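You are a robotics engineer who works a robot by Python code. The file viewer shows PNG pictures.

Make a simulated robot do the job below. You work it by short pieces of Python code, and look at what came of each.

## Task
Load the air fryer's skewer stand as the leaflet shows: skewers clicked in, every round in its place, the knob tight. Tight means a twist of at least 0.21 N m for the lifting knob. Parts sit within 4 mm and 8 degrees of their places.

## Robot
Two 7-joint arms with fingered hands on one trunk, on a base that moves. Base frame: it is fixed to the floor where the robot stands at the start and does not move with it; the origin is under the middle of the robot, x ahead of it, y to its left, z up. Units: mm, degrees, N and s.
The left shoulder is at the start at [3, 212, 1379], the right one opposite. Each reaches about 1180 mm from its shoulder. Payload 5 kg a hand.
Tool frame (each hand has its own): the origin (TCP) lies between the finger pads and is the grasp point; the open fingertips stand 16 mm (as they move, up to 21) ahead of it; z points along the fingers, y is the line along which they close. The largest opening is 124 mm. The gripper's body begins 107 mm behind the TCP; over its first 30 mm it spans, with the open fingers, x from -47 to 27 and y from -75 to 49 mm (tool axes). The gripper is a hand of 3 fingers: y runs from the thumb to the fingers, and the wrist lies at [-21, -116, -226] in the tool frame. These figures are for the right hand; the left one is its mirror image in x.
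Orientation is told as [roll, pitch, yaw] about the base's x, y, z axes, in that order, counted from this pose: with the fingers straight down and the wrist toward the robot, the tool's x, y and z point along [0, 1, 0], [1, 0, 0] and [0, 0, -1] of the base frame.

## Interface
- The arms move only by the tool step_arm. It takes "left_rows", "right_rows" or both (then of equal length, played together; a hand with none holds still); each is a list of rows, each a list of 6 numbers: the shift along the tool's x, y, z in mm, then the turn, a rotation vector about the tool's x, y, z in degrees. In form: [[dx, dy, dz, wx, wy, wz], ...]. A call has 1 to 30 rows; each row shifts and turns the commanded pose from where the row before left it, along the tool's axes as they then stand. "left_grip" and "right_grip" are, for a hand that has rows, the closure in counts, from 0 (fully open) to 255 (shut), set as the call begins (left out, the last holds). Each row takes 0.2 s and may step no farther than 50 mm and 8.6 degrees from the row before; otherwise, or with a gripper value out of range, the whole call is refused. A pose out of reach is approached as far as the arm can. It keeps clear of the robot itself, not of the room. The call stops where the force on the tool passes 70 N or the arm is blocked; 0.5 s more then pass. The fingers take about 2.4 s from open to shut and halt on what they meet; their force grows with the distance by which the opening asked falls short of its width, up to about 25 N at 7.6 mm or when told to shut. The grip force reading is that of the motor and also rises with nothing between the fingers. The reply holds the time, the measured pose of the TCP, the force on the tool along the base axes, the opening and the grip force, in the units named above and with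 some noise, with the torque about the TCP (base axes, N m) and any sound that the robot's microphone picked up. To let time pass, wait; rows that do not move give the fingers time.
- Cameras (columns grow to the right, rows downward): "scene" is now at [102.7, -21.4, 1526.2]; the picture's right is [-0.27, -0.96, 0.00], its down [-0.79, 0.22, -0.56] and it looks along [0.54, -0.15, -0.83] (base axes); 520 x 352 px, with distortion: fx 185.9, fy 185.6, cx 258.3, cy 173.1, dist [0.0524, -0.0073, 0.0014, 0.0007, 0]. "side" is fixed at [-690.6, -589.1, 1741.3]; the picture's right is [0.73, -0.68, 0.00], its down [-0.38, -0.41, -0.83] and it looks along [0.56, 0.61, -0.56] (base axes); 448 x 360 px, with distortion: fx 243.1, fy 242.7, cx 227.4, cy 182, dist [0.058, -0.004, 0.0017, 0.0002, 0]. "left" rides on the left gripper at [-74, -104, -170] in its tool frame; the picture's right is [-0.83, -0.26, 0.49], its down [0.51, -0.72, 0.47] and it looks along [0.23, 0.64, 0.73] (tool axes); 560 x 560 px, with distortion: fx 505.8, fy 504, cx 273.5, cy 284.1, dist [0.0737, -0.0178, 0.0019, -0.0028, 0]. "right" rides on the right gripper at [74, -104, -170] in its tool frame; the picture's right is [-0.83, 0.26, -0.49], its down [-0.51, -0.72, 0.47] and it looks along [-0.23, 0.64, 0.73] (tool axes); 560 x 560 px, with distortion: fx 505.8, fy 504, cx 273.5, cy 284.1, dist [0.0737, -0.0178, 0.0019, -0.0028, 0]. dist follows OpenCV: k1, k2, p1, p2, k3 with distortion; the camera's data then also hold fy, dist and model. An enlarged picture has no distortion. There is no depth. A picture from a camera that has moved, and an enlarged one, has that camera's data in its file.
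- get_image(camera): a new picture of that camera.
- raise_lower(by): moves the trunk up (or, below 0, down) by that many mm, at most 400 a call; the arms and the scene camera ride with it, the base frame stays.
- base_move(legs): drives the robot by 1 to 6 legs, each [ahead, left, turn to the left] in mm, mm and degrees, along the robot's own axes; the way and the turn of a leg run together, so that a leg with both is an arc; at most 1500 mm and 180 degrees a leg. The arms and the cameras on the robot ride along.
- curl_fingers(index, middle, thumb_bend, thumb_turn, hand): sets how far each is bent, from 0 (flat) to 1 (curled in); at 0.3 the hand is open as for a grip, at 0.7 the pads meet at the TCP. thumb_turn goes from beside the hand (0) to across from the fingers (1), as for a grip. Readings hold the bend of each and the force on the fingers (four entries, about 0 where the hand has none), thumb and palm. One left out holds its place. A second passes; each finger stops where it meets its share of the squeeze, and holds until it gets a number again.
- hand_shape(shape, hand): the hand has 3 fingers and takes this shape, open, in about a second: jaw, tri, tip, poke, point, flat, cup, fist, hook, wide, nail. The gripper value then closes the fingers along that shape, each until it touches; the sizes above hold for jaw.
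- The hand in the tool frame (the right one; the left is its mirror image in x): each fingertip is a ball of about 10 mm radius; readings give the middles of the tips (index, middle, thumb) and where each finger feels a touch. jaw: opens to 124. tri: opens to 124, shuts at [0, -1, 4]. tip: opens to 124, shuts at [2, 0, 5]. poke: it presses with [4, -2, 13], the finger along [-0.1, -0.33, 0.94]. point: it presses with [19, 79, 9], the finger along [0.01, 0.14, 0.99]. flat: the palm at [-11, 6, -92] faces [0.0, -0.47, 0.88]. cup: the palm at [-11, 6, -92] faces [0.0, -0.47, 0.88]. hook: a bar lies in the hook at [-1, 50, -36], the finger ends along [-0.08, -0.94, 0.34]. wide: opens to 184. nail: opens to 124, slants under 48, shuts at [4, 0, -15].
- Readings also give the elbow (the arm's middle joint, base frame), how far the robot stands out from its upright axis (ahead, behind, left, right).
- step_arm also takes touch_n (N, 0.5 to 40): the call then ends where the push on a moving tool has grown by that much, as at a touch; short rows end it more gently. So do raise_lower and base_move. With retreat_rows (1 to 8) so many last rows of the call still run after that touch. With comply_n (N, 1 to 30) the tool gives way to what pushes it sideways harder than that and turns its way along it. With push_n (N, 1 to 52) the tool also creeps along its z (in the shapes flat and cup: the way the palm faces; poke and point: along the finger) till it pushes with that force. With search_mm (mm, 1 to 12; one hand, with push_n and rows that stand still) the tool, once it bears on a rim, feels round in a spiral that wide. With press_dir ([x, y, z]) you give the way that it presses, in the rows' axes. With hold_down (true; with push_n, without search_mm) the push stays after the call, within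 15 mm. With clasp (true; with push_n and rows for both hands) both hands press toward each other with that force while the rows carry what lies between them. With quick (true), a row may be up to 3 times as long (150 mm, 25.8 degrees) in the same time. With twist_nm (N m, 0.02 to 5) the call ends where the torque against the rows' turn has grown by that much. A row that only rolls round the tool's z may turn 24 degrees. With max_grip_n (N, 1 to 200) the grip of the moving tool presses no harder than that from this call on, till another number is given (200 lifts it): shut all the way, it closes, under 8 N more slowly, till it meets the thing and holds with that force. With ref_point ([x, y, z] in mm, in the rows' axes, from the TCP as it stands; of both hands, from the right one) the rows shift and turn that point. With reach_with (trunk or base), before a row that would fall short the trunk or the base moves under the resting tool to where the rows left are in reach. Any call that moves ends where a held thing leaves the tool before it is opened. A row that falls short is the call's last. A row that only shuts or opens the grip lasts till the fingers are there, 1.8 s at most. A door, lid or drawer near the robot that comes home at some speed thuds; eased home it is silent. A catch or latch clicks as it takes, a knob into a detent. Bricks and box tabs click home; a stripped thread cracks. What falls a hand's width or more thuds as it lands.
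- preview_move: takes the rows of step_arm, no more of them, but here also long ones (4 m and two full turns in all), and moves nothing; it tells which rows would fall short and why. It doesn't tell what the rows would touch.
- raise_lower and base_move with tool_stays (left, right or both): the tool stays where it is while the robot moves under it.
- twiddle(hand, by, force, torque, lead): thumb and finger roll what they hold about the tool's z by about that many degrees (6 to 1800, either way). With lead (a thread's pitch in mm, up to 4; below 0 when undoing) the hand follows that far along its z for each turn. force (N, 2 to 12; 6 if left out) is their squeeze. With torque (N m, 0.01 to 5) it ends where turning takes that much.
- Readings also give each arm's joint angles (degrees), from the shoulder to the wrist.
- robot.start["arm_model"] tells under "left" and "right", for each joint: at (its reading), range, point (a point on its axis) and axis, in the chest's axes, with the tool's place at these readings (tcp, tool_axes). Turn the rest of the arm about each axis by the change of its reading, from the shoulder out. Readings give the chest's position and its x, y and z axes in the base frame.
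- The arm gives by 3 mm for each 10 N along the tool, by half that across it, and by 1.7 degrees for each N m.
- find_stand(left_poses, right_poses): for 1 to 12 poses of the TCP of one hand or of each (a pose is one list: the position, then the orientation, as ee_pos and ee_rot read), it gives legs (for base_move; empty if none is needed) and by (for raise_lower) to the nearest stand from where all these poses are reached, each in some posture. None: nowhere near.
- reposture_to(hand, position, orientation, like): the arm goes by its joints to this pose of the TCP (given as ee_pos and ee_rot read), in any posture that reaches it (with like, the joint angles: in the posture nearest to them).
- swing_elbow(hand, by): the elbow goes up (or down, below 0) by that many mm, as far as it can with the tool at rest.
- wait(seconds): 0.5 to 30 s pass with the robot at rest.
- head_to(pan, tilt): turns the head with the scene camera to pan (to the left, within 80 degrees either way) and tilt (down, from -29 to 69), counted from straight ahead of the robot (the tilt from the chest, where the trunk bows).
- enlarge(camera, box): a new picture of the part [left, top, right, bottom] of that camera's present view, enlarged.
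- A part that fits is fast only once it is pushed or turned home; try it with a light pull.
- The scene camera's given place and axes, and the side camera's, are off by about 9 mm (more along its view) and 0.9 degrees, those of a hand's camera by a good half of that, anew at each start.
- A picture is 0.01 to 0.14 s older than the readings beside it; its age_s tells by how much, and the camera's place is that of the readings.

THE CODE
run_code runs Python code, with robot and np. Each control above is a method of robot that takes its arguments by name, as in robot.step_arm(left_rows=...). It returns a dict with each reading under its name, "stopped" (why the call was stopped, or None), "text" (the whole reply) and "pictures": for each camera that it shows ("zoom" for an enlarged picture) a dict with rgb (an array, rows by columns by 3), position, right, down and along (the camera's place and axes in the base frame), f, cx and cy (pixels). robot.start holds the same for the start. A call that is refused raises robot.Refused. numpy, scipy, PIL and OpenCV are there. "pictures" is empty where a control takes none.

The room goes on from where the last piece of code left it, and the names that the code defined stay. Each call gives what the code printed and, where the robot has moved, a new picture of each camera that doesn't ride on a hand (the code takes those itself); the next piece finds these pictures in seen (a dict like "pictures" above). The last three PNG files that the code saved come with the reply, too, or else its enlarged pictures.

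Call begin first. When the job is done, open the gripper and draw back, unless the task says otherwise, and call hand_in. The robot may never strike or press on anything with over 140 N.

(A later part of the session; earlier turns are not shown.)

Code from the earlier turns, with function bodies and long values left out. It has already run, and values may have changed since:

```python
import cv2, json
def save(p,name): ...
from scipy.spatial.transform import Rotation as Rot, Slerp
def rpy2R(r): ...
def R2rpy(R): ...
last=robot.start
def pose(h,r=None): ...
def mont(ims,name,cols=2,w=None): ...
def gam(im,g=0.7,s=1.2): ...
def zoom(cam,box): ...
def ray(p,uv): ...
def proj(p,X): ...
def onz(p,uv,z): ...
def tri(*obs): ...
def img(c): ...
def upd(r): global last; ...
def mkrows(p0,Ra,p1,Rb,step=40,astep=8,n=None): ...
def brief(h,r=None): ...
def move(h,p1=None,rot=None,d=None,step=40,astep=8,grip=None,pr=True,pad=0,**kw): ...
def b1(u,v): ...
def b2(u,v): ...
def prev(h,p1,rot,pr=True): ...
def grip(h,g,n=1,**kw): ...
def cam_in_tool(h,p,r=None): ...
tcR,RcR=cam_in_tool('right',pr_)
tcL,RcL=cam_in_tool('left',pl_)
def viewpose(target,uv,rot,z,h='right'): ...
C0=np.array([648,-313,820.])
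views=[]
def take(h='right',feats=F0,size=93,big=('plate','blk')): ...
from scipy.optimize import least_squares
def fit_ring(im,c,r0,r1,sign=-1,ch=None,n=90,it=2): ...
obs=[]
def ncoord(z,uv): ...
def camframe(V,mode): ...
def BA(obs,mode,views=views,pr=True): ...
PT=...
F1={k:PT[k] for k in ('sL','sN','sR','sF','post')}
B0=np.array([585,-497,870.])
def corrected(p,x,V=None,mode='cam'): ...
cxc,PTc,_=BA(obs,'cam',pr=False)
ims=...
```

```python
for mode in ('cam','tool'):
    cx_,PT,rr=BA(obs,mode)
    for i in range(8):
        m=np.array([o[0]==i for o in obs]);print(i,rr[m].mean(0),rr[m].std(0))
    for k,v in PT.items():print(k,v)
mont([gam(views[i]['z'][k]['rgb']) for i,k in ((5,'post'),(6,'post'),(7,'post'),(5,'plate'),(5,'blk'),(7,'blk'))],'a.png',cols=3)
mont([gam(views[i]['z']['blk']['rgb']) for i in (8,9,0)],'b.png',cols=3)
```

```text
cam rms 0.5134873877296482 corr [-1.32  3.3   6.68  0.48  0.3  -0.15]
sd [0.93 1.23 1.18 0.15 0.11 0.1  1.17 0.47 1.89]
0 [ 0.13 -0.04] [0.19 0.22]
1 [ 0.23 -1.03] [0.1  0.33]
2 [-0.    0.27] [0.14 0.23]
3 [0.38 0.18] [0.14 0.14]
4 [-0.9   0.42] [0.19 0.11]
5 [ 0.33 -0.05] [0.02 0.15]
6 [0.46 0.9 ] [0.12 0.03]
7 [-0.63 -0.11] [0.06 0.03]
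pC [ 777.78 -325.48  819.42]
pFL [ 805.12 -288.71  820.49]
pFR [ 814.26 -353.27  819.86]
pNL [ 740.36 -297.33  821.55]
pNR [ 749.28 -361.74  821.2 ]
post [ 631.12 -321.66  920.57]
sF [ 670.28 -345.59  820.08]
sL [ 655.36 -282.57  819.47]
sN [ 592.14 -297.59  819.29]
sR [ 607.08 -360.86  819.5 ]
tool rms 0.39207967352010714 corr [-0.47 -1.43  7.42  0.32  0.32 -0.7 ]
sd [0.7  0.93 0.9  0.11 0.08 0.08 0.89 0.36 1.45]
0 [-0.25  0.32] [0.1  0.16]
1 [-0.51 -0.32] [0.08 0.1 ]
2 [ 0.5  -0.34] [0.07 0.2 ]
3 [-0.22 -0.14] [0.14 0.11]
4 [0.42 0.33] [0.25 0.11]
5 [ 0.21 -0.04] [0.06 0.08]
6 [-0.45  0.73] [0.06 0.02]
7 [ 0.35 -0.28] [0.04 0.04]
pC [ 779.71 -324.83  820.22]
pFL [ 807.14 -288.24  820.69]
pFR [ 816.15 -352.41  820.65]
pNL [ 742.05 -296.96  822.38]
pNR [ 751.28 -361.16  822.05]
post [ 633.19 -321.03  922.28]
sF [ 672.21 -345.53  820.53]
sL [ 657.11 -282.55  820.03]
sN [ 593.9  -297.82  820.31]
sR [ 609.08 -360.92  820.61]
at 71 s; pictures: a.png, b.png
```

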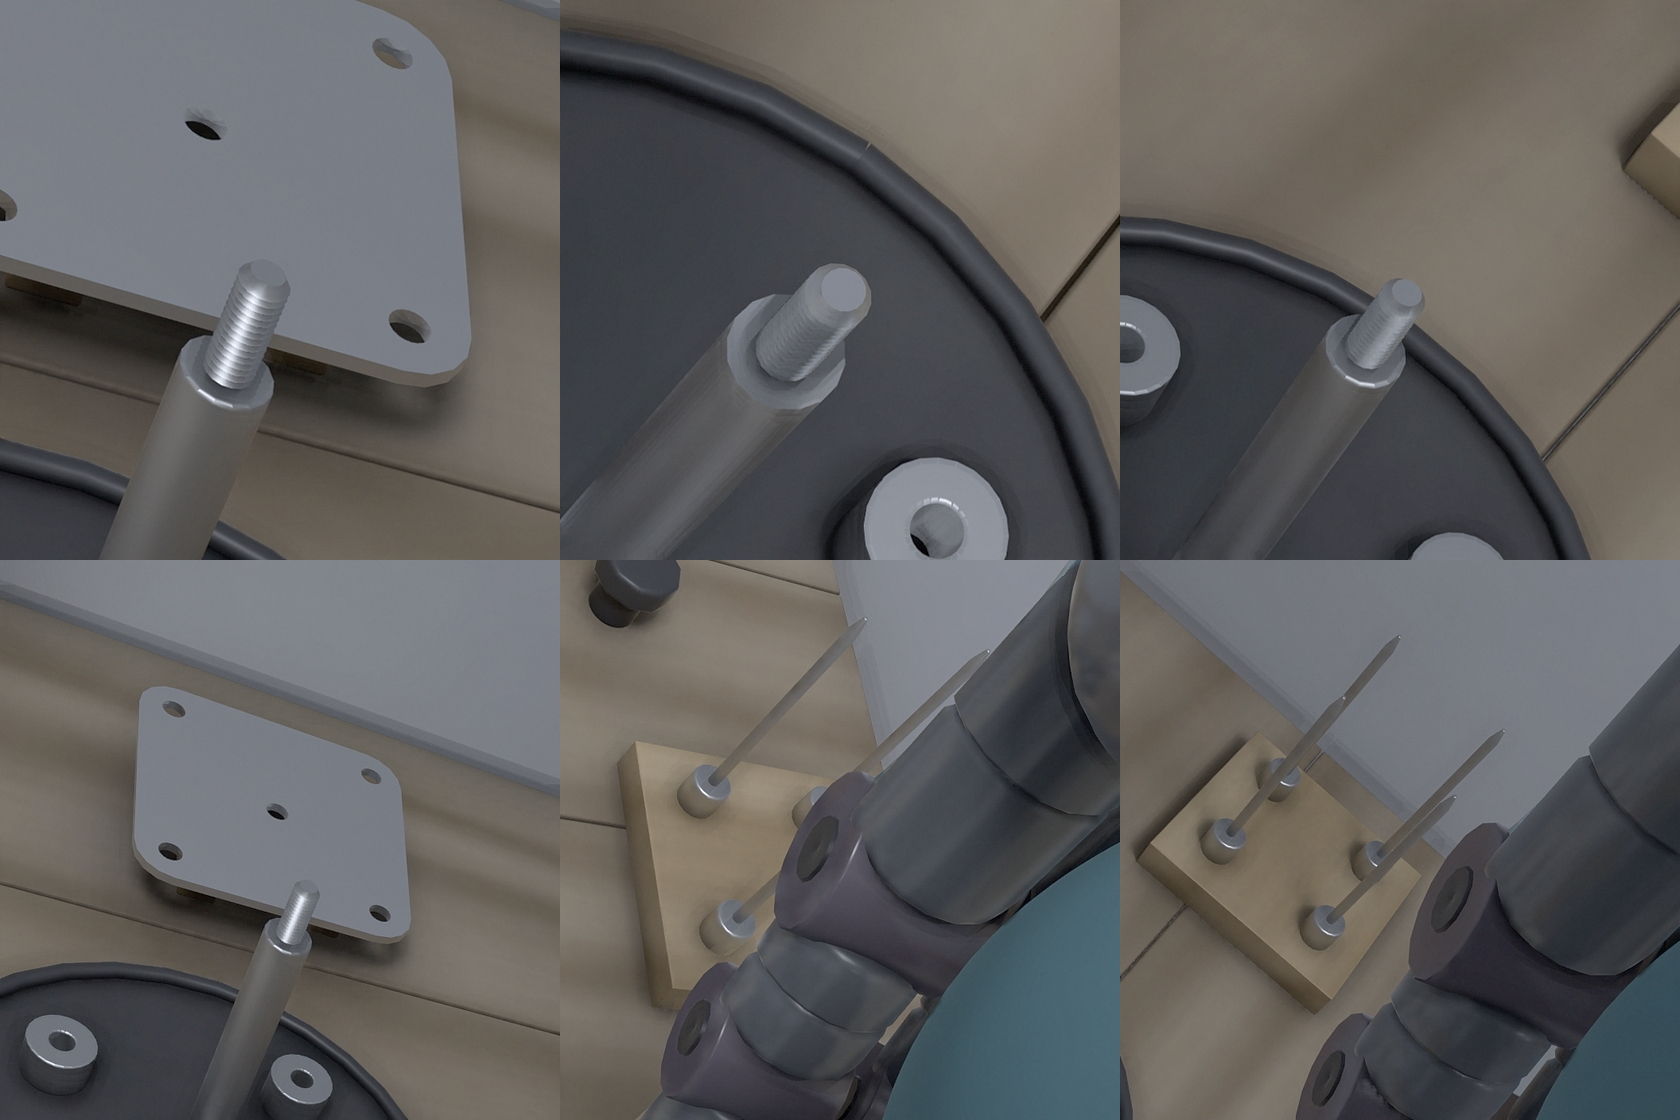

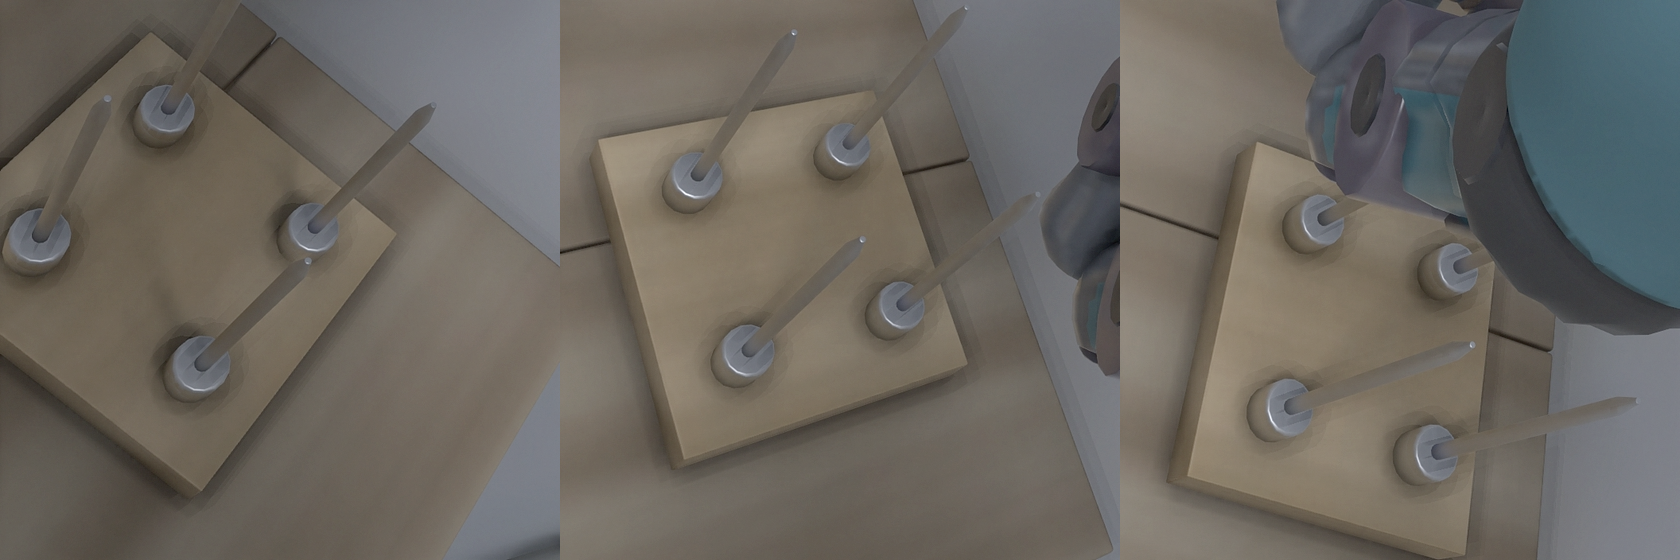

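```python
add={(8,'blk'):{'cFL':(39,233),'cFR':(167,108),'cNR':(312,228),'cNL':(202,364),'tFL':(107,98),'tNR':(433,105),'tNL':(308,261)},
(9,'blk'):{'cFL':(697-560,175),'cFR':(847-560,145),'cNR':(901-560,305),'cNL':(749-560,349),'tFL':(794-560,33),'tFR':(966-560,8),'tNR':(1038-560,194),'tNL':(862-560,240)},
(0,'blk'):{'cNL':(1289-1120,405),'cNR':(1434-1120,452),'tNL':(1472-1120,345),'tNR':(1636-1120,401)},
(7,'blk'):{'cFL':(1227-1120,835-560),'cNL':(1328-1120,920-560),'tFL':(1344-1120,698-560),'tFR':(1399-1120,637-560),'tNR':(1503-1120,731-560),'tNL':(1454-1120,797-560)},
(5,'blk'):{'cFL':(709-560,780-560),'tFL':(865-560,620-560),'tFR':(988-560,652-560),'cNL':(735-560,917-560)},
(5,'post'):{'post':(265,273),'pC':(206,123),'pFR':(392,52),'pNR':(410,326),'shoulder':(227,371)},
(6,'post'):{'post':(844-560,292),'shoulder':(786-560,353)},(7,'post'):{'post':(1407-1120,293),'shoulder':(1365-1120,352)},
(5,'plate'):{'pFL':(174,709-560),'pNL':(170,852-560)}}
for (i,k),d in add.items():
    for n,s in d.items(): obs.append((i,n,views[i]['z'][k],np.array(s,float)))
for mode in ('cam','tool'):
    cx_,PT,rr=BA(obs,mode)
    for i in range(10):
        m=np.array([o[0]==i for o in obs]);print(i,rr[m].mean(0),rr[m].std(0))
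    for k,v in PT.items():print(k,v)
    if mode=='cam':cxc,PTc=cx_,PT
tcR2=tcR+RcR@cx_[:3];RcR2=RcR@Rot.from_rotvec(cx_[3:6],degrees=True).as_matrix();print(tcR2)
```

```text
cam rms 0.47839338052895625 corr [-1.47  3.28  5.81  0.48  0.37 -0.2 ]
sd [0.65 0.67 0.82 0.06 0.06 0.05 0.38 0.43 1.23]
0 [ 0.17 -0.18] [0.27 0.15]
1 [ 0.18 -1.15] [0.1  0.29]
2 [0.12 0.13] [0.13 0.23]
3 [0.24 0.1 ] [0.13 0.16]
4 [-1.09  0.32] [0.18 0.12]
5 [0.35 0.11] [0.26 0.3 ]
6 [0.53 0.61] [0.14 0.11]
7 [-0.47 -0.11] [0.23 0.23]
8 [-0.34  0.13] [0.32 0.13]
9 [0.07 0.45] [0.2  0.25]
cFL [ 632.68 -483.46  823.23]
cFR [ 637.67 -526.87  826.29]
cNL [ 582.9  -490.02  824.11]
cNR [ 589.02 -534.81  822.7 ]
pC [ 776.7  -325.25  821.34]
pFL [ 804.74 -288.69  821.36]
pFR [ 813.15 -352.94  821.69]
pNL [ 740.6  -297.44  821.23]
pNR [ 749.36 -361.94  821.32]
post [ 630.83 -321.75  920.85]
sF [ 670.21 -345.75  820.09]
sL [ 655.25 -282.61  819.39]
sN [ 591.9  -297.68  819.27]
sR [ 606.85 -361.03  819.6 ]
shoulder [ 630.8  -321.73  905.  ]
tFL [ 631.64 -483.44  911.18]
tFR [ 637.72 -527.74  911.18]
tNL [ 582.23 -489.86  911.69]
tNR [ 588.34 -534.11  911.67]
tool rms 0.418739998900517 corr [-0.48 -2.37  5.98  0.21  0.41 -0.61]
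sd [0.56 0.59 0.72 0.05 0.05 0.05 0.33 0.38 1.08]
0 [-0.38  0.42] [0.21 0.13]
1 [-0.37 -0.36] [0.08 0.12]
2 [ 0.68 -0.4 ] [0.1  0.22]
3 [-0.12 -0.09] [0.16 0.14]
4 [0.54 0.29] [0.3  0.21]
5 [-0.23  0.08] [0.2  0.27]
6 [-0.29  0.76] [0.16 0.1 ]
7 [ 0.32 -0.16] [0.17 0.23]
8 [-0.3   0.03] [0.31 0.23]
9 [ 0.27 -0.53] [0.16 0.2 ]
cFL [ 634.79 -483.01  824.43]
cFR [ 640.71 -528.33  822.43]
cNL [ 585.15 -489.66  826.03]
cNR [ 590.42 -532.72  828.4 ]
pC [ 779.56 -325.13  821.54]
pFL [ 807.51 -288.58  821.36]
pFR [ 816.06 -352.84  821.79]
pNL [ 742.61 -297.21  822.22]
pNR [ 751.55 -361.68  822.29]
post [ 633.12 -321.09  922.95]
sF [ 672.15 -345.64  821.24]
sL [ 657.15 -282.46  820.75]
sN [ 593.75 -297.6   821.11]
sR [ 608.81 -360.88  821.38]
shoulder [ 633.31 -321.71  906.47]
tFL [ 634.41 -483.17  912.3 ]
tFR [ 640.64 -527.6   912.21]
tNL [ 585.16 -489.66  913.02]
tNR [ 591.36 -534.14  912.88]
[  74.6   -99.09 -168.3 ]
at 71 s; pictures: none, as the robot has not moved
```

```python
def fix(p,h='right',P=None):
    P,R=P or pose(h);q=dict(p)
    tc,Rc=(tcR2,RcR2) if h=='right' else (tcL2,RcL2)
    C=R@Rc;q.update(position=P+R@tc,right=C[:,0],down=C[:,1],along=C[:,2]);return q
tcL2,RcL2=tcL.copy(),RcL.copy()
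def VF(i,k=None): return fix(views[i]['full'] if k is None else views[i]['z'][k],P=views[i]['pose'])
A=[];b=[]
for i,uv in ((5,(350,50)),(6,(661-560,40)),(2,(1465-1120,82)),(7,(1238-1120,40)),(9,(724-560,620-560))):
    o,v=ray(VF(i),uv);n=np.array([-v[1],v[0]]);n/=np.linalg.norm(n);A.append(n);b.append(n@o[:2])
print('corner',np.linalg.lstsq(np.array(A),np.array(b),rcond=None)[:2])
print('table far corner',tri((VF(2),(1386-1120,175)),(VF(6),(638-560,80)),(VF(9),(682-560,675-560)),(VF(5),(292,108))))
print('table near corner',tri((VF(2),(1561-1120,502)),(VF(8),(246,988-560)),(VF(9),(823-560,1062-560))))
print('block',tri((VF(9,'blk'),(596-560,138)),(VF(0,'blk'),(1255-1120,142)),(VF(5,'blk'),(635-560,742-560)),(VF(7,'blk'),(1152-1120,843-560))))
print('seam',tri((VF(9,'blk'),(968-560,159)),(VF(8,'blk'),(275,37)),(VF(0,'blk'),(1552-1120,351))))
print('knob',tri((VF(6),(713-560,236)),(VF(9),(610-560,811-560)),(VF(3),(331,1085-560)),(VF(7),(1281-1120,202))))
print('leaflet corner',tri((VF(3),(10,900-560)),(VF(4),(630-560,865-560))), 'top', )
for uv in ((130,548),(126,450)): print(onz(VF(5),uv,0))
mont([gam(views[5]['full']['rgb'])],'a.png',cols=1)
```

```text
corner (array([ 907.62, -566.26]), array([8.02]))
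table far corner (array([ 896.28, -543.37,  800.98]), [1.4, 1.9, 1.0, 1.6])
table near corner (array([ 515.66, -594.89,  801.46]), [0.2, 0.8, 0.6])
block (array([ 650.83, -460.99,  814.52]), [0.8, 0.6, 0.8, 0.1])
seam (array([ 640.61, -575.75,  805.51]), [1.2, 1.0, 1.4])
knob (array([ 719.93, -458.37,  823.71]), [0.9, 0.5, 0.3, 0.2])
leaflet corner (array([ 646.01, -212.4 ,  805.45]), [0.2, 0.2]) top
[ 456.25 -627.27    0.  ]
[ 645.99 -593.63    0.  ]
at 71 s; pictures: a.png
```

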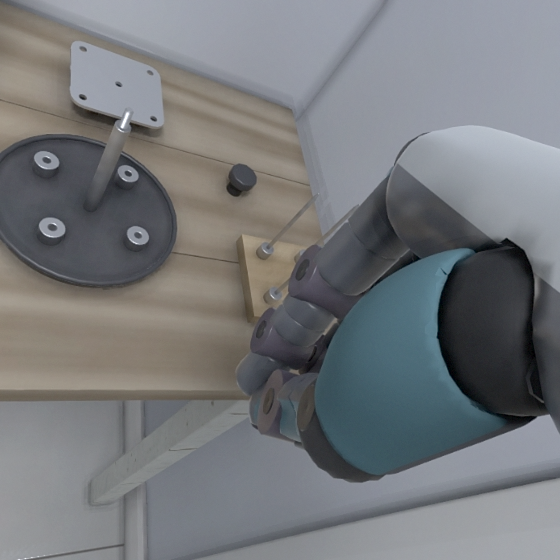

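```python
def campose(h,target,uv,rot,dist):
    R=rpy2R(rot);tc,Rc=(tcR2,RcR2) if h=='right' else (tcL2,RcL2)
    v=R@Rc@np.array([(uv[0]-273.5)/505.8,(uv[1]-284.1)/504,1.]);v/=np.linalg.norm(v)
    c=np.array(target)-dist*v
    return c-R@tc,c
rotL=[0,-25,-52]
PLobs,c=campose('left',[633,-340,860],(420,190),rotL,450);print(PLobs,c)
prev('left',PLobs,rotL)
```

```text
[574.55 -75.68 928.43] [ 414.67   11.17 1037.53]
[574.55 -75.68 928.43] [0, -25, -52] every row is in reach
at 73 s; pictures: scene, side
```

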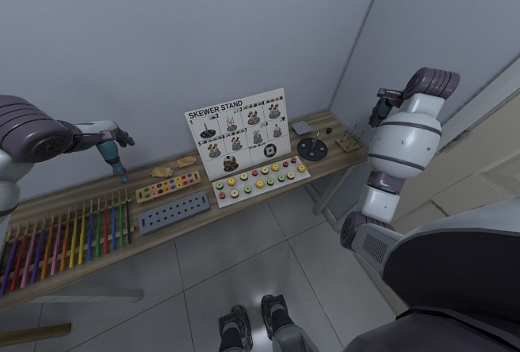

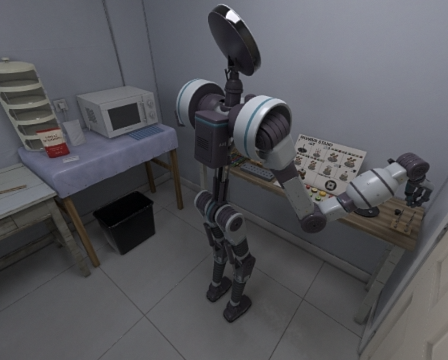

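```python
grip('left',245)
r=move('left',[510,150,1010],[0,-20,-40])
r=move('left',[555,-70,930],rotL);print(r['left_elbow'],r['left_joint angles'])
upd(robot.wait(seconds=0.5))
pl=img('left');save(pl,'a.png')
```

```text
left t=80.3 pos=[511.1, 150.7, 1010.7] rot=[0.0, -20.4, -40.0] F=[-0.8, -0.2, 0.1] T=[0.03, -0.02, 0.04] w=5.0 gf=0.1 stop=None
left t=82.3 pos=[552.2, -70.2, 931.3] rot=[0.0, -24.6, -52.2] F=[0.7, 0.1, -0.1] T=[0.01, 0.02, 0.0] w=5.0 gf=0.0 stop=None
[273.4, 498.2, 1007.2] [40.5, 20.7, -63.7, 109.2, 19.1, -45.4, 23.7]
at 83 s; pictures: scene, side, a.png
```

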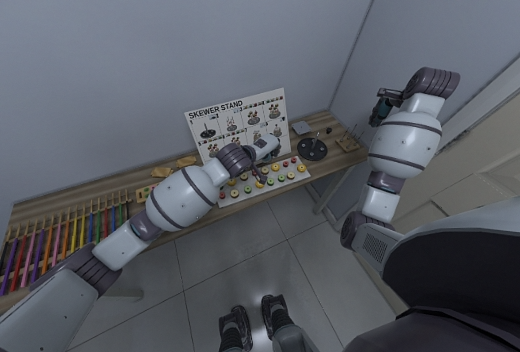

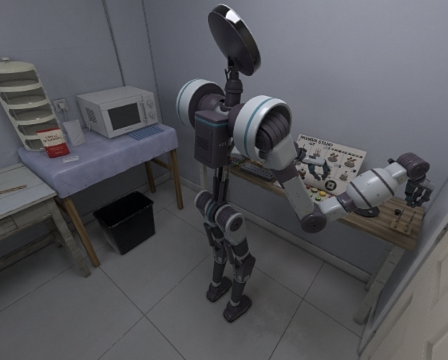

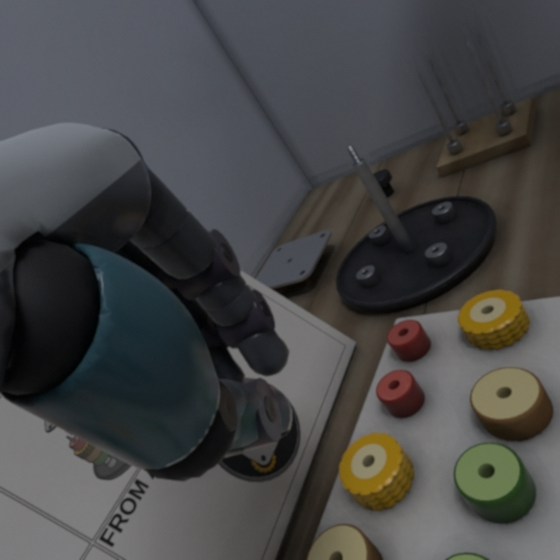

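```python
za=zoom('left',[330,135,480,295]);zb=zoom('left',[400,15,550,175]);PLp=pose('left')
ims=[]
for z in (za,zb):
    im=gam(z['rgb']).copy();zc=fix(z,'left')
    for k,X in PT.items():
        u,v=proj(zc,X);cv2.drawMarker(im,(int(round(u)),int(round(v))),(255,0,0),cv2.MARKER_CROSS,8,1)
    ims.append(cv2.resize(im,None,fx=1.5,fy=1.5,interpolation=cv2.INTER_CUBIC))
mont(ims,'a.png')
upd(robot.hand_shape(shape='tip',hand='right'))
r=grip('right',205);print(r['right_grip_width'],r['right_fingertips'])
```

```text
24.3 [[2.4, 22.1, 5.3], [-13.0, -4.8, -56.6], [0.3, -21.8, 2.5]]
at 90 s; pictures: scene, side, a.png
```

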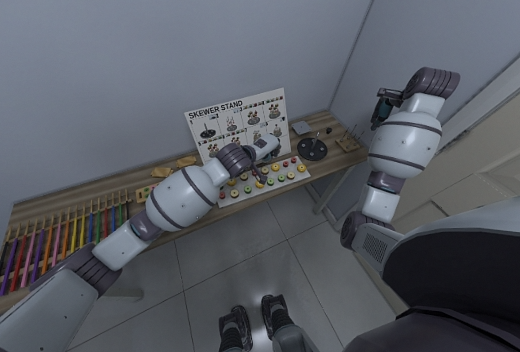

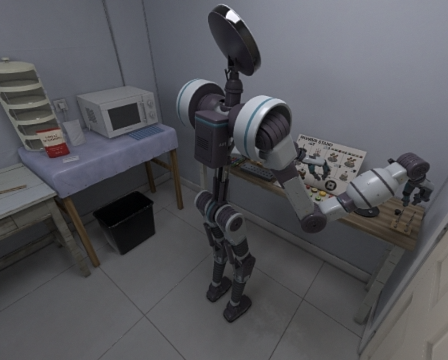

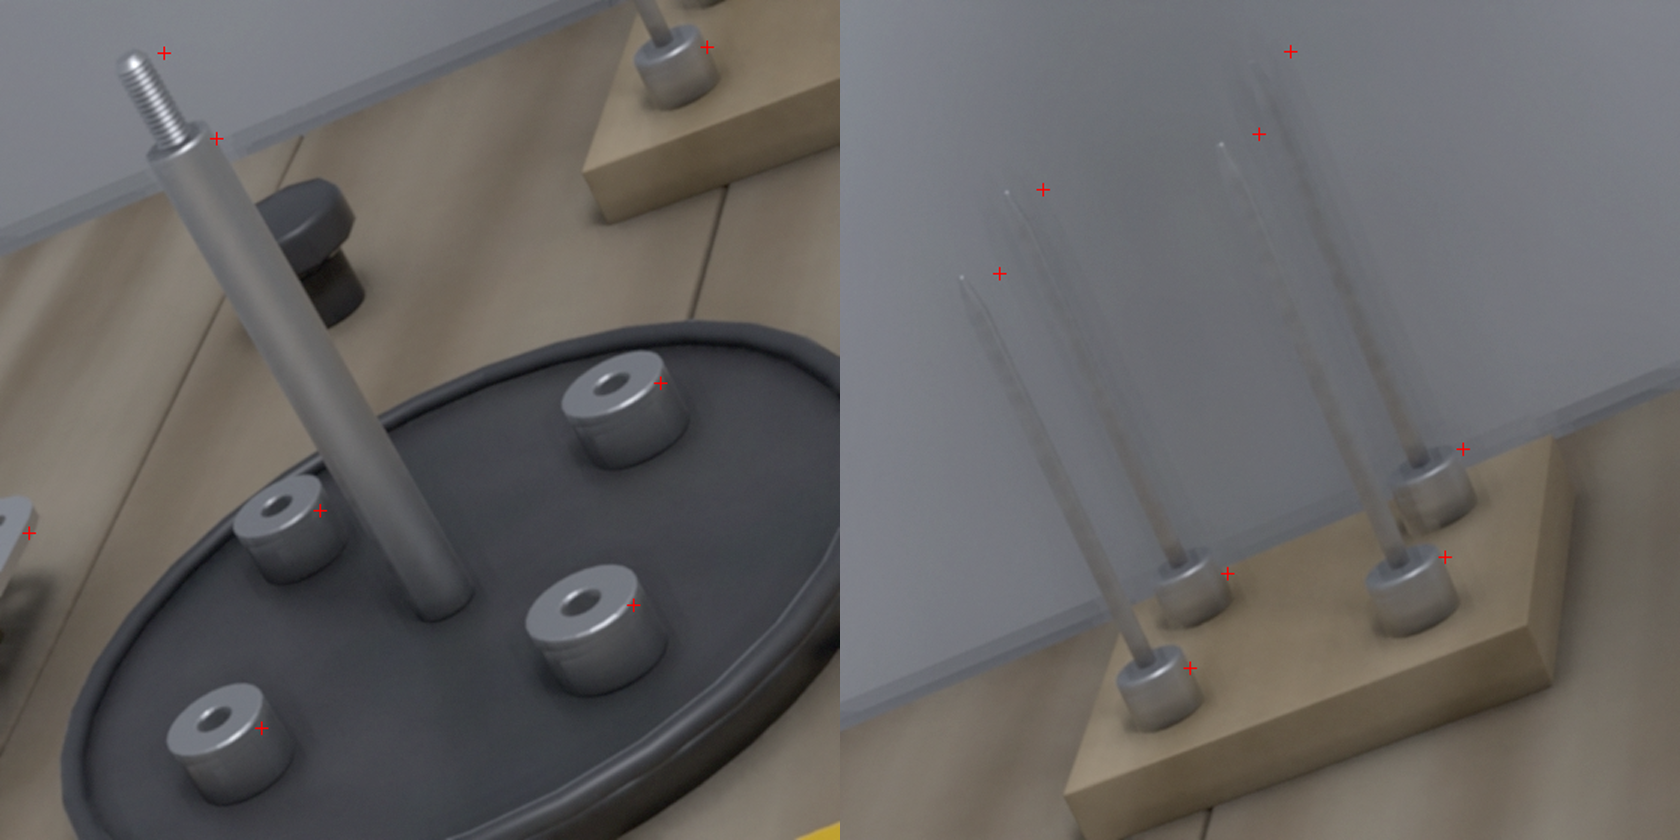

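```python
def u15(u,v): return ((u+0.5)/1.5-0.5,(v+0.5)/1.5-0.5)
ol=[(za,'sL',(215,718)),(za,'sF',(278,506)),(za,'sR',(613,384)),(za,'sN',(581,602)),(za,'post',(131,55)),(za,'shoulder',(178,142)),
(zb,'tFL',(962-840,277)),(zb,'tFR',(1007-840,192)),(zb,'tNL',(1221-840,145)),(zb,'tNR',(1254-840,62))]
def fitL(ol,P):
    P,R=P
    def f(x):
        c=P+R@(tcL+RcL@x[:3]);C=R@RcL@Rot.from_rotvec(x[3:],degrees=True).as_matrix();res=[]
        for z,k,uv in ol:
            w=C.T@(PT[k]-c);res+=list((w[:2]/w[2]-ncoord(z,u15(*uv)))*w[2])
        return np.array(res+list(x[:3]*0.03)+list(x[3:]*0.2))
    s=least_squares(f,np.zeros(6));print(s.x,s.fun[:-6])
    return tcL+RcL@s.x[:3],RcL@Rot.from_rotvec(s.x[3:],degrees=True).as_matrix()
tcL2,RcL2=fitL(ol,PLp)
def onaxis(p,uv,xy):
    o,v=ray(p,uv);s=(np.array(xy[:2])-o[:2])@v[:2]/(v[:2]@v[:2]);return o+s*v
zc=fix(zb,'left',PLp)
print('collar top',onaxis(zc,u15(1149-840,662),PT['tFL']),onaxis(zc,u15(1403-840,563),PT['tNL']))
print('collar bottom',onaxis(zc,u15(1169-840,706),PT['tFL']))
def goto(h,P,rot,tol=0.5,n=3,off=None,**kw):
    R=rpy2R(rot) if np.ndim(rot)==1 else rot
    P=np.array(P,float)
    if off is not None: P=P-R@np.array(off,float)
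    pr=kw.pop('pr',True)
    for i in range(n):
        r=move(h,P,R,pr=False,**kw)
        if r['stopped']:break
        p,Rm=pose(h)
        if np.linalg.norm(p-P)<tol and np.linalg.norm(Rot.from_matrix(Rm.T@R).as_rotvec(degrees=True))<0.4:break
    if pr:print(brief(h),'err',pose(h)[0]-P,'its',i+1)
    return r
def look(X,sr=140,sl=120,name='a.png',marks=(),extra=()):
    out=[];res=[]
    for h,s in (('right',sr),('left',sl)):
        if not s: continue
        p=fix(img(h),h);u,v=proj(p,X)
        l=int(np.clip(u-s/2,0,560-s));t=int(np.clip(v-s/2,0,560-s))
        z=fix(zoom(h,[l,t,l+s,t+s]),h);im=gam(z['rgb']).copy()
        for M in marks:
            u,v=proj(z,M);cv2.drawMarker(im,(int(round(u)),int(round(v))),(255,0,0),cv2.MARKER_CROSS,8,1)
        out.append(im);res.append(z)
    mont(out+list(extra),name);return res
r=goto('right',PT['tFL']+[0,0,22],[0,0,-32],off=[2,0,5])
P,R=pose('right');tips=[P+R@np.array(t) for t in last['right_fingertips']]
zs=look(PT['tFL']+[0,0,15],200,160,marks=[PT['tFL']]+tips)
```

```text
[-0.22 -3.41 -6.56 -0.72  0.8  -0.52] [ 0.25  0.2  -0.17 -0.36 -0.19 -0.04  0.18  0.32 -0.4   0.02  0.18 -0.24  0.36  0.07  0.17  0.1  -0.11 -0.07 -0.26  0.01]
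collar top [ 633.98 -483.39  825.44] [ 584.2  -490.03  825.72]
collar bottom [ 634.11 -483.32  814.85]
right t=92.3 pos=[633.6, -485.7, 941.5] rot=[-0.1, -0.3, -32.1] F=[0.5, 0.5, 1.2] T=[0.0, 0.0, -0.01] w=24.7 gf=0.0 stop=None err [ 0.25 -0.83  2.2 ] its 3
at 92 s; pictures: scene, side, a.png
```

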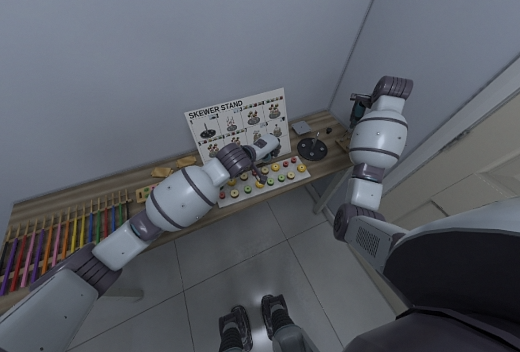

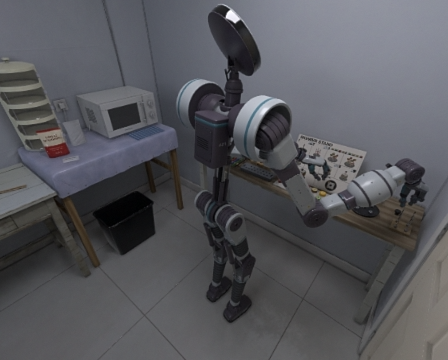

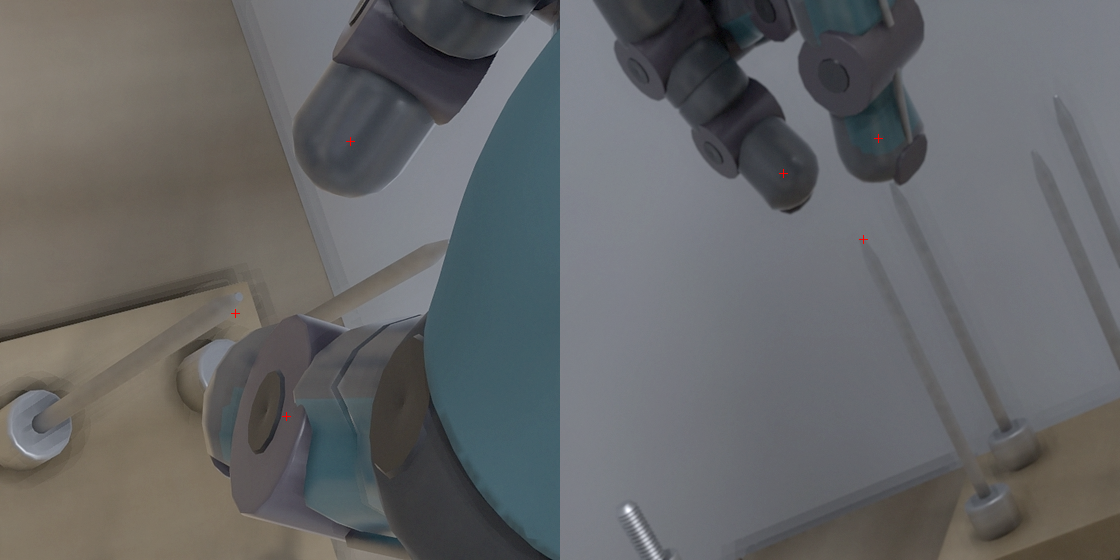

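```python
for i in range(3):
    upd(robot.wait(seconds=0.5));print(brief('right'))
for d in ([0,0,-2],[2,0,0],[0,2,0],[-2,-2,0]):
    p0=pose('right')[0];move('right',d=d,pr=False);a=pose('right')[0]-p0
    upd(robot.wait(seconds=0.5));b_=pose('right')[0]-p0
    upd(robot.wait(seconds=0.5));print(d,a,b_,pose('right')[0]-p0, cam_in_tool('right',img('right'))[0])
P,R=pose('right');tips=[P+R@np.array(t) for t in last['right_fingertips']]
zs=look(PT['tFL']+[0,0,15],200,160,marks=[PT['tFL']]+tips)
```

```text
right t=92.8 pos=[633.9, -484.9, 941.9] rot=[-0.1, -0.2, -32.1] F=[-0.6, -0.1, 0.9] T=[0.0, 0.0, 0.0] w=24.7 gf=0.1 stop=None
right t=93.3 pos=[633.9, -485.0, 941.9] rot=[-0.1, -0.3, -32.1] F=[0.7, -0.5, -0.8] T=[0.0, -0.03, -0.03] w=24.7 gf=0.1 stop=None
right t=93.8 pos=[633.9, -485.0, 941.8] rot=[-0.1, -0.2, -32.1] F=[-0.3, 0.6, 0.4] T=[0.04, -0.02, 0.03] w=24.7 gf=0.0 stop=None
[0, 0, -2] [ 0.1 -0.6 -4.2] [ 0.2 -0.6 -3.9] [ 0.2 -0.6 -3.9] [  73.89 -104.49 -173.5 ]
[2, 0, 0] [0.6 0.3 1. ] [0.5 0.3 1.1] [0.5 0.3 1.1] [  73.16 -102.85 -170.99]
[0, 2, 0] [-0.8  1.1 -1. ] [-0.7  0.9 -1.1] [-0.7  0.9 -1. ] [  74.03 -103.16 -171.79]
[-2, -2, 0] [-1.5 -2.1  0.8] [-1.4 -2.   0.8] [-1.4 -2.   0.8] [  74.83 -103.19 -171.79]
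at 100 s; pictures: scene, side, a.png
```

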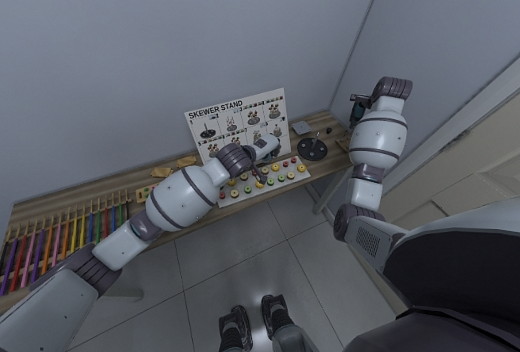

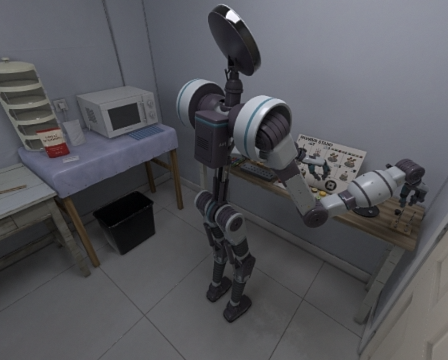

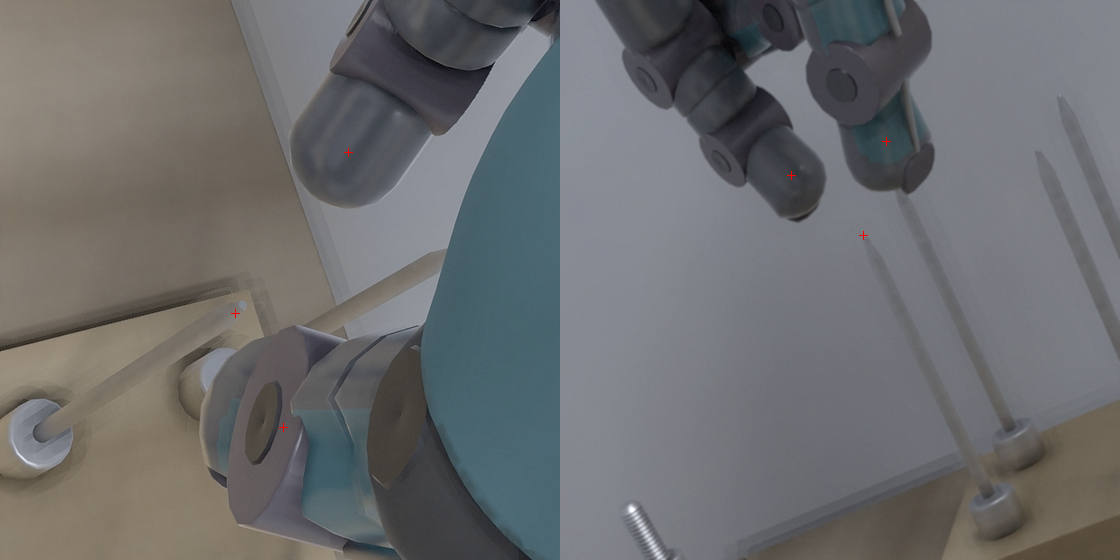

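```python
P0,Rq=pose('right');X=np.array([634.2,-483.3,825.6])
u,v=proj(fix(img('right')),X);box=[int(u-45),int(v-45),int(u+45),int(v+45)]
cmd=np.zeros(3);rec=[]
rng=np.random.default_rng(1)
for d in [[0,0,0],[2,0,0],[0,2,0],[-2,0,0],[0,-2,0],[0,0,2],[0,0,2],[3,0,0],[-3,0,0],[0,0,-2],[0,0,-2],[0,0,0],[0,0,0]]:
    cmd=cmd+d
    upd(robot.step_arm(right_rows=[list(map(float,Rq.T@np.array(d)))+[0,0,0]]+[[0.]*6]*3))
    z=zoom('right',box);rec.append((cmd.copy(),pose('right'),z))
g0=rec[0][2]['rgb'].mean(2).astype(np.float32);T=g0[200:360,200:360]
def match(g,T):
    m=cv2.matchTemplate(g,T,cv2.TM_CCOEFF_NORMED);y,x=np.unravel_index(m.argmax(),m.shape)
    dx=(m[y,x-1]-m[y,x+1])/(2*(m[y,x-1]-2*m[y,x]+m[y,x+1]));dy=(m[y-1,x]-m[y+1,x])/(2*(m[y-1,x]-2*m[y,x]+m[y+1,x]))
    return np.array([x+dx,y+dy])
E=[]
for cmd,Pz,z in rec:
    s=match(z['rgb'].mean(2).astype(np.float32),T)-200
    sc=((X-z['position'])@z['along'])/z['f']
    e=[(proj(fix(z,P=(P0+cmd,Rq)),X)-s)*sc,(proj(fix(z,P=Pz),X)-s)*sc,(proj(z,X)-s)*sc];E.append(np.ravel(e))
E=np.array(E);print(E-E.mean(0));print(E.std(0))
for cmd,Pz,z in rec: print(cmd,Pz[0]-P0-cmd,z['position']-rec[0][2]['position']-cmd)
```

```text
[[-0.39  0.15 -0.35 -0.16 -0.75  0.89]
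 [ 0.01  0.81  1.18  0.07 -0.18 -0.04]
 [-0.2   0.24 -0.62 -0.2  -0.16 -0.49]
 [ 0.37 -0.31  0.13  0.27 -0.86  0.77]
 [-0.35  0.11 -0.    0.13 -0.77  0.75]
 [-0.02  0.33 -0.02  0.66  0.72 -1.87]
 [ 0.02  0.36  0.84  0.48  0.96 -1.15]
 [-0.13  0.19 -0.05 -1.46 -0.4   0.79]
 [ 0.27 -0.31  0.14  0.73  1.62  1.51]
 [ 0.25 -0.32  0.43  0.55  1.54  0.35]
 [ 0.03 -0.4  -0.6  -0.33 -0.56 -0.45]
 [ 0.06 -0.43 -0.56 -0.37 -0.58 -0.54]
 [ 0.09 -0.43 -0.54 -0.36 -0.56 -0.53]]
[0.22 0.38 0.54 0.57 0.85 0.91]
[0. 0. 0.] [0.1 0.1 0. ] [0. 0. 0.]
[2. 0. 0.] [-0.1  1.2 -0.3] [-1.6 -0.3 -0.6]
[2. 2. 0.] [-0.1 -0.3  0.1] [-1.2 -0.5 -0.7]
[0. 2. 0.] [ 0.9 -0.3  0. ] [ 0.2 -1.4 -0.3]
[0. 0. 0.] [0.4 0.5 0.3] [ 0.2 -1.  -0.4]
[0. 0. 2.] [ 0.8 -0.3 -0.7] [-2.2  0.4 -0.8]
[0. 0. 4.] [ 0.7  0.6 -0.6] [-1.6  0.8 -1.6]
[3. 0. 4.] [-1.1  0.2 -0.3] [-0.2  0.2  0.2]
[0. 0. 4.] [ 1.4 -0.4 -0.4] [ 1.4  0.7 -0.3]
[0. 0. 2.] [ 1.3 -0.1 -0.5] [ 0.   0.3 -0.6]
[0. 0. 0.] [ 0.4 -0.7 -0.2] [-0.3 -1.   0.1]
[0. 0. 0.] [ 0.4 -0.7 -0.2] [-0.4 -1.   0.1]
[0. 0. 0.] [ 0.4 -0.7 -0.2] [-0.4 -1.   0.1]
at 112 s; pictures: scene, side, 270_zoom.png, 272_zoom.png, 274_zoom.png
```

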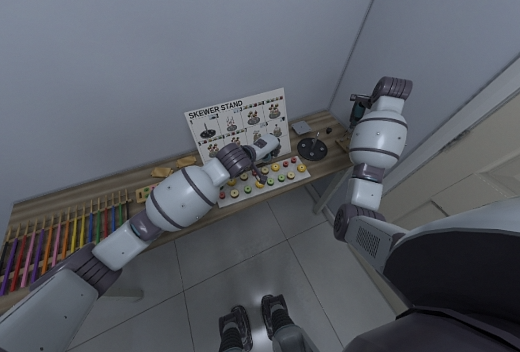

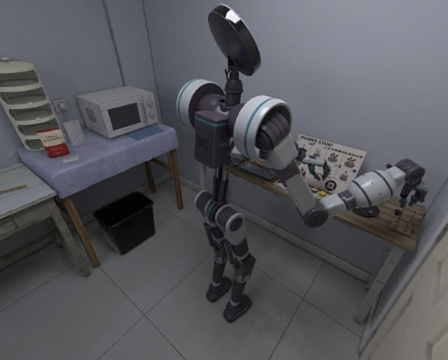

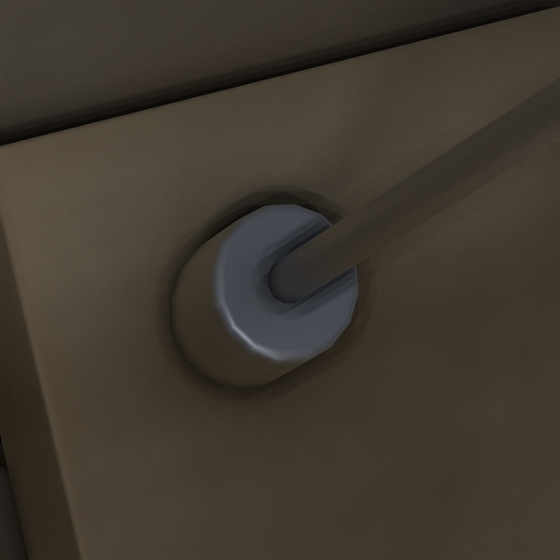

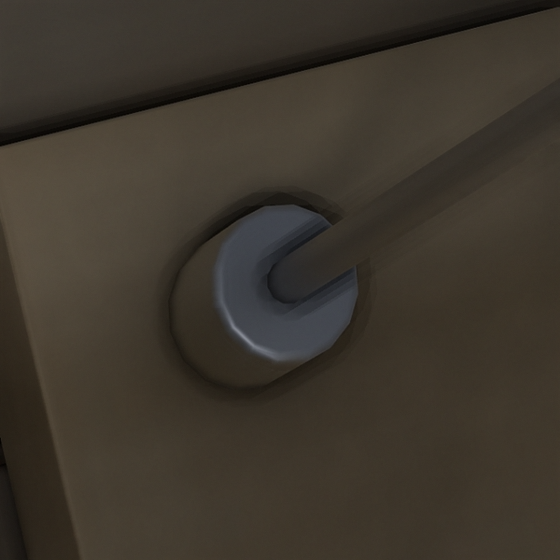

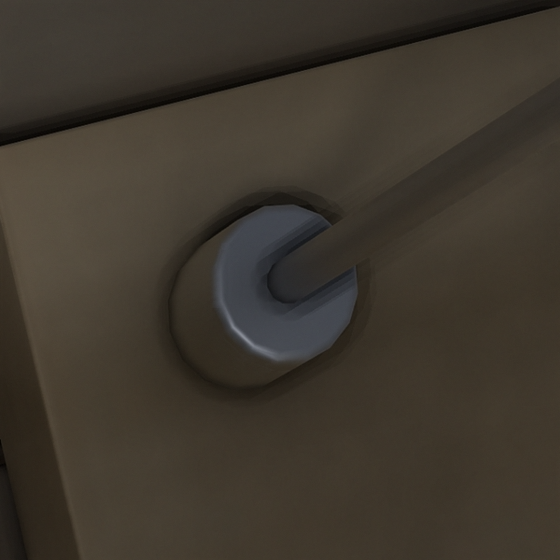

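```python
CP={'right':(P0+np.array([0.4,-0.05,-0.25]),rpy2R([0,0,-32])),'left':PLp}
rv=np.mean([Rot.from_matrix(Pz[1]@CP['right'][1].T).as_rotvec() for _,Pz,_ in rec],0);CP['right']=(CP['right'][0],Rot.from_rotvec(rv).as_matrix()@CP['right'][1]);print(R2rpy(CP['right'][1]))
def blend(h,k):
    P,R=CP[h];p,Rm=pose(h)
    e=p-P;er=Rot.from_matrix(Rm@R.T).as_rotvec()
    if np.linalg.norm(e)>3.5 or np.degrees(np.linalg.norm(er))>1.5:
        print('  [track reset]',h,e,np.degrees(er));k=1
    CP[h]=(P+k*e,Rot.from_rotvec(k*er).as_matrix()@R)
def mv(h,P=None,rot=None,d=None,off=None,step=40,astep=8,grip=None,pad=2,pr=True,k=0.25,**kw):
    p0,Ra=CP[h]
    Rb=Ra if rot is None else (rpy2R(rot) if np.ndim(rot)==1 else rot)
    p1=p0.copy() if P is None else np.array(P,float)
    if off is not None: p1=p1-Rb@np.array(off,float)
    if d is not None: p1=p1+np.array(d,float)
    rows=mkrows(p0,Ra,p1,Rb,step,astep)+[[0.]*6]*pad
    while rows:
        a={h+'_rows':rows[:30]};rows=rows[30:]
        if grip is not None:a[h+'_grip']=int(grip)
        r=upd(robot.step_arm(**a,**kw))
        if r['stopped']:break
    if r['stopped']: CP[h]=pose(h)
    else:
        CP[h]=(p1,Rb);blend(h,k if np.linalg.norm(p1-p0)>1 else 0)
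    if pr:print(brief(h),('SOUND '+str(r['sound'])) if 'sound' in r else '')
    for ln in r['text'].split('\n'):
        if any(w in ln for w in ('sound','heard','click','thud','short','slid','left the')):print('  >>',ln)
    return r
def fix(p,h='right',P=None):
    P,R=P or CP[h];q=dict(p)
    tc,Rc=(tcR2,RcR2) if h=='right' else (tcL2,RcL2)
    C=R@Rc;q.update(position=P+R@tc,right=C[:,0],down=C[:,1],along=C[:,2]);return q
def tipsW(h='right'):
    P,R=CP[h];return [P+R@np.array(t) for t in last[h+'_fingertips']]
G=[1.7,0,4.5]
mv('right',PT['tFL']+[0,0,5],[0,0,-32],off=G,step=10)
zs=look(PT['tFL'],140,140,marks=[PT['tFL']]+tipsW())
```

```text
[ -0.1  -0.2 -32.1]
right t=112.5 pos=[634.2, -483.5, 922.4] rot=[-0.1, -0.2, -32.1] F=[0.9, -1.1, 0.6] T=[0.0, 0.0, -0.01] w=24.7 gf=0.0 stop=None
at 113 s; pictures: scene, side, a.png
```

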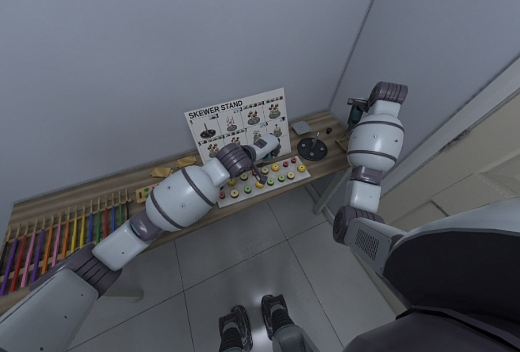

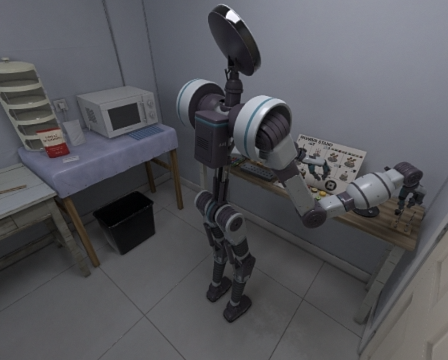

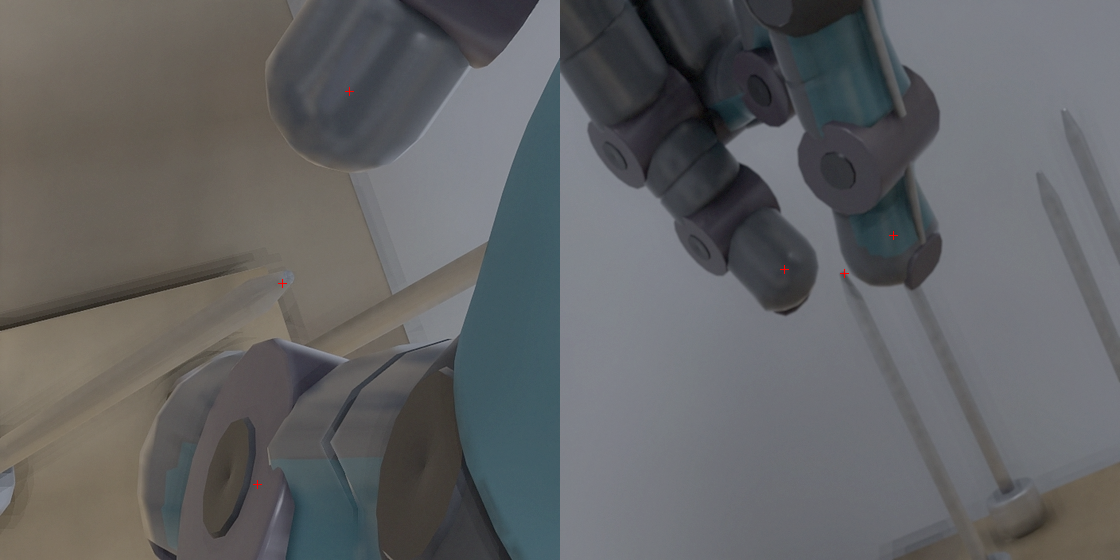

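```python
mv('right',PT['tFL']+[0,0,-33],[0,0,-32],off=G,step=10,touch_n=4)
r=grip('right',233,n=4);print(r['right_grip_width'],r['right_fingertips'])
def lookm(X,sr=140,sl=120,name='a.png',marks=(),circ=(),extra=(),scale=1):
    out=[];res=[]
    for h,s in (('right',sr),('left',sl)):
        if not s: continue
        p=fix(img(h),h);u,v=proj(p,X)
        l=int(np.clip(u-s/2,0,560-s));t=int(np.clip(v-s/2,0,560-s))
        z=fix(zoom(h,[l,t,l+s,t+s]),h);im=gam(z['rgb']).copy()
        for M in marks:
            u,v=proj(z,M);cv2.circle(im,(int(round(u)),int(round(v))),2,(255,0,0),-1)
        for M,rad in circ:
            u,v=proj(z,M);rp=rad*z['f']/((M-z['position'])@z['along'])
            for a in np.linspace(0,6.283,30):cv2.circle(im,(int(round(u+rp*np.cos(a))),int(round(v+rp*np.sin(a)))),1,(0,255,0),-1)
        out.append(im);res.append(z)
    mont(out+list(extra),name);return res
look=lookm
zs=look(PT['tFL']+[0,0,-33],140,100,marks=[PT['tFL']+[0,0,-k] for k in (0,20,33,50)]+tipsW(),circ=[(t,10) for t in tipsW()])
```

```text
right t=115.2 pos=[632.5, -483.5, 884.2] rot=[-0.1, -0.3, -32.1] F=[-0.6, 0.4, -0.5] T=[0.03, -0.03, 0.0] w=24.7 gf=0.0 stop=None 
11.1 [[2.7, 14.7, 4.8], [-12.1, -3.5, -56.4], [-0.7, -16.3, 3.5]]
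at 117 s; pictures: scene, side, a.png
```

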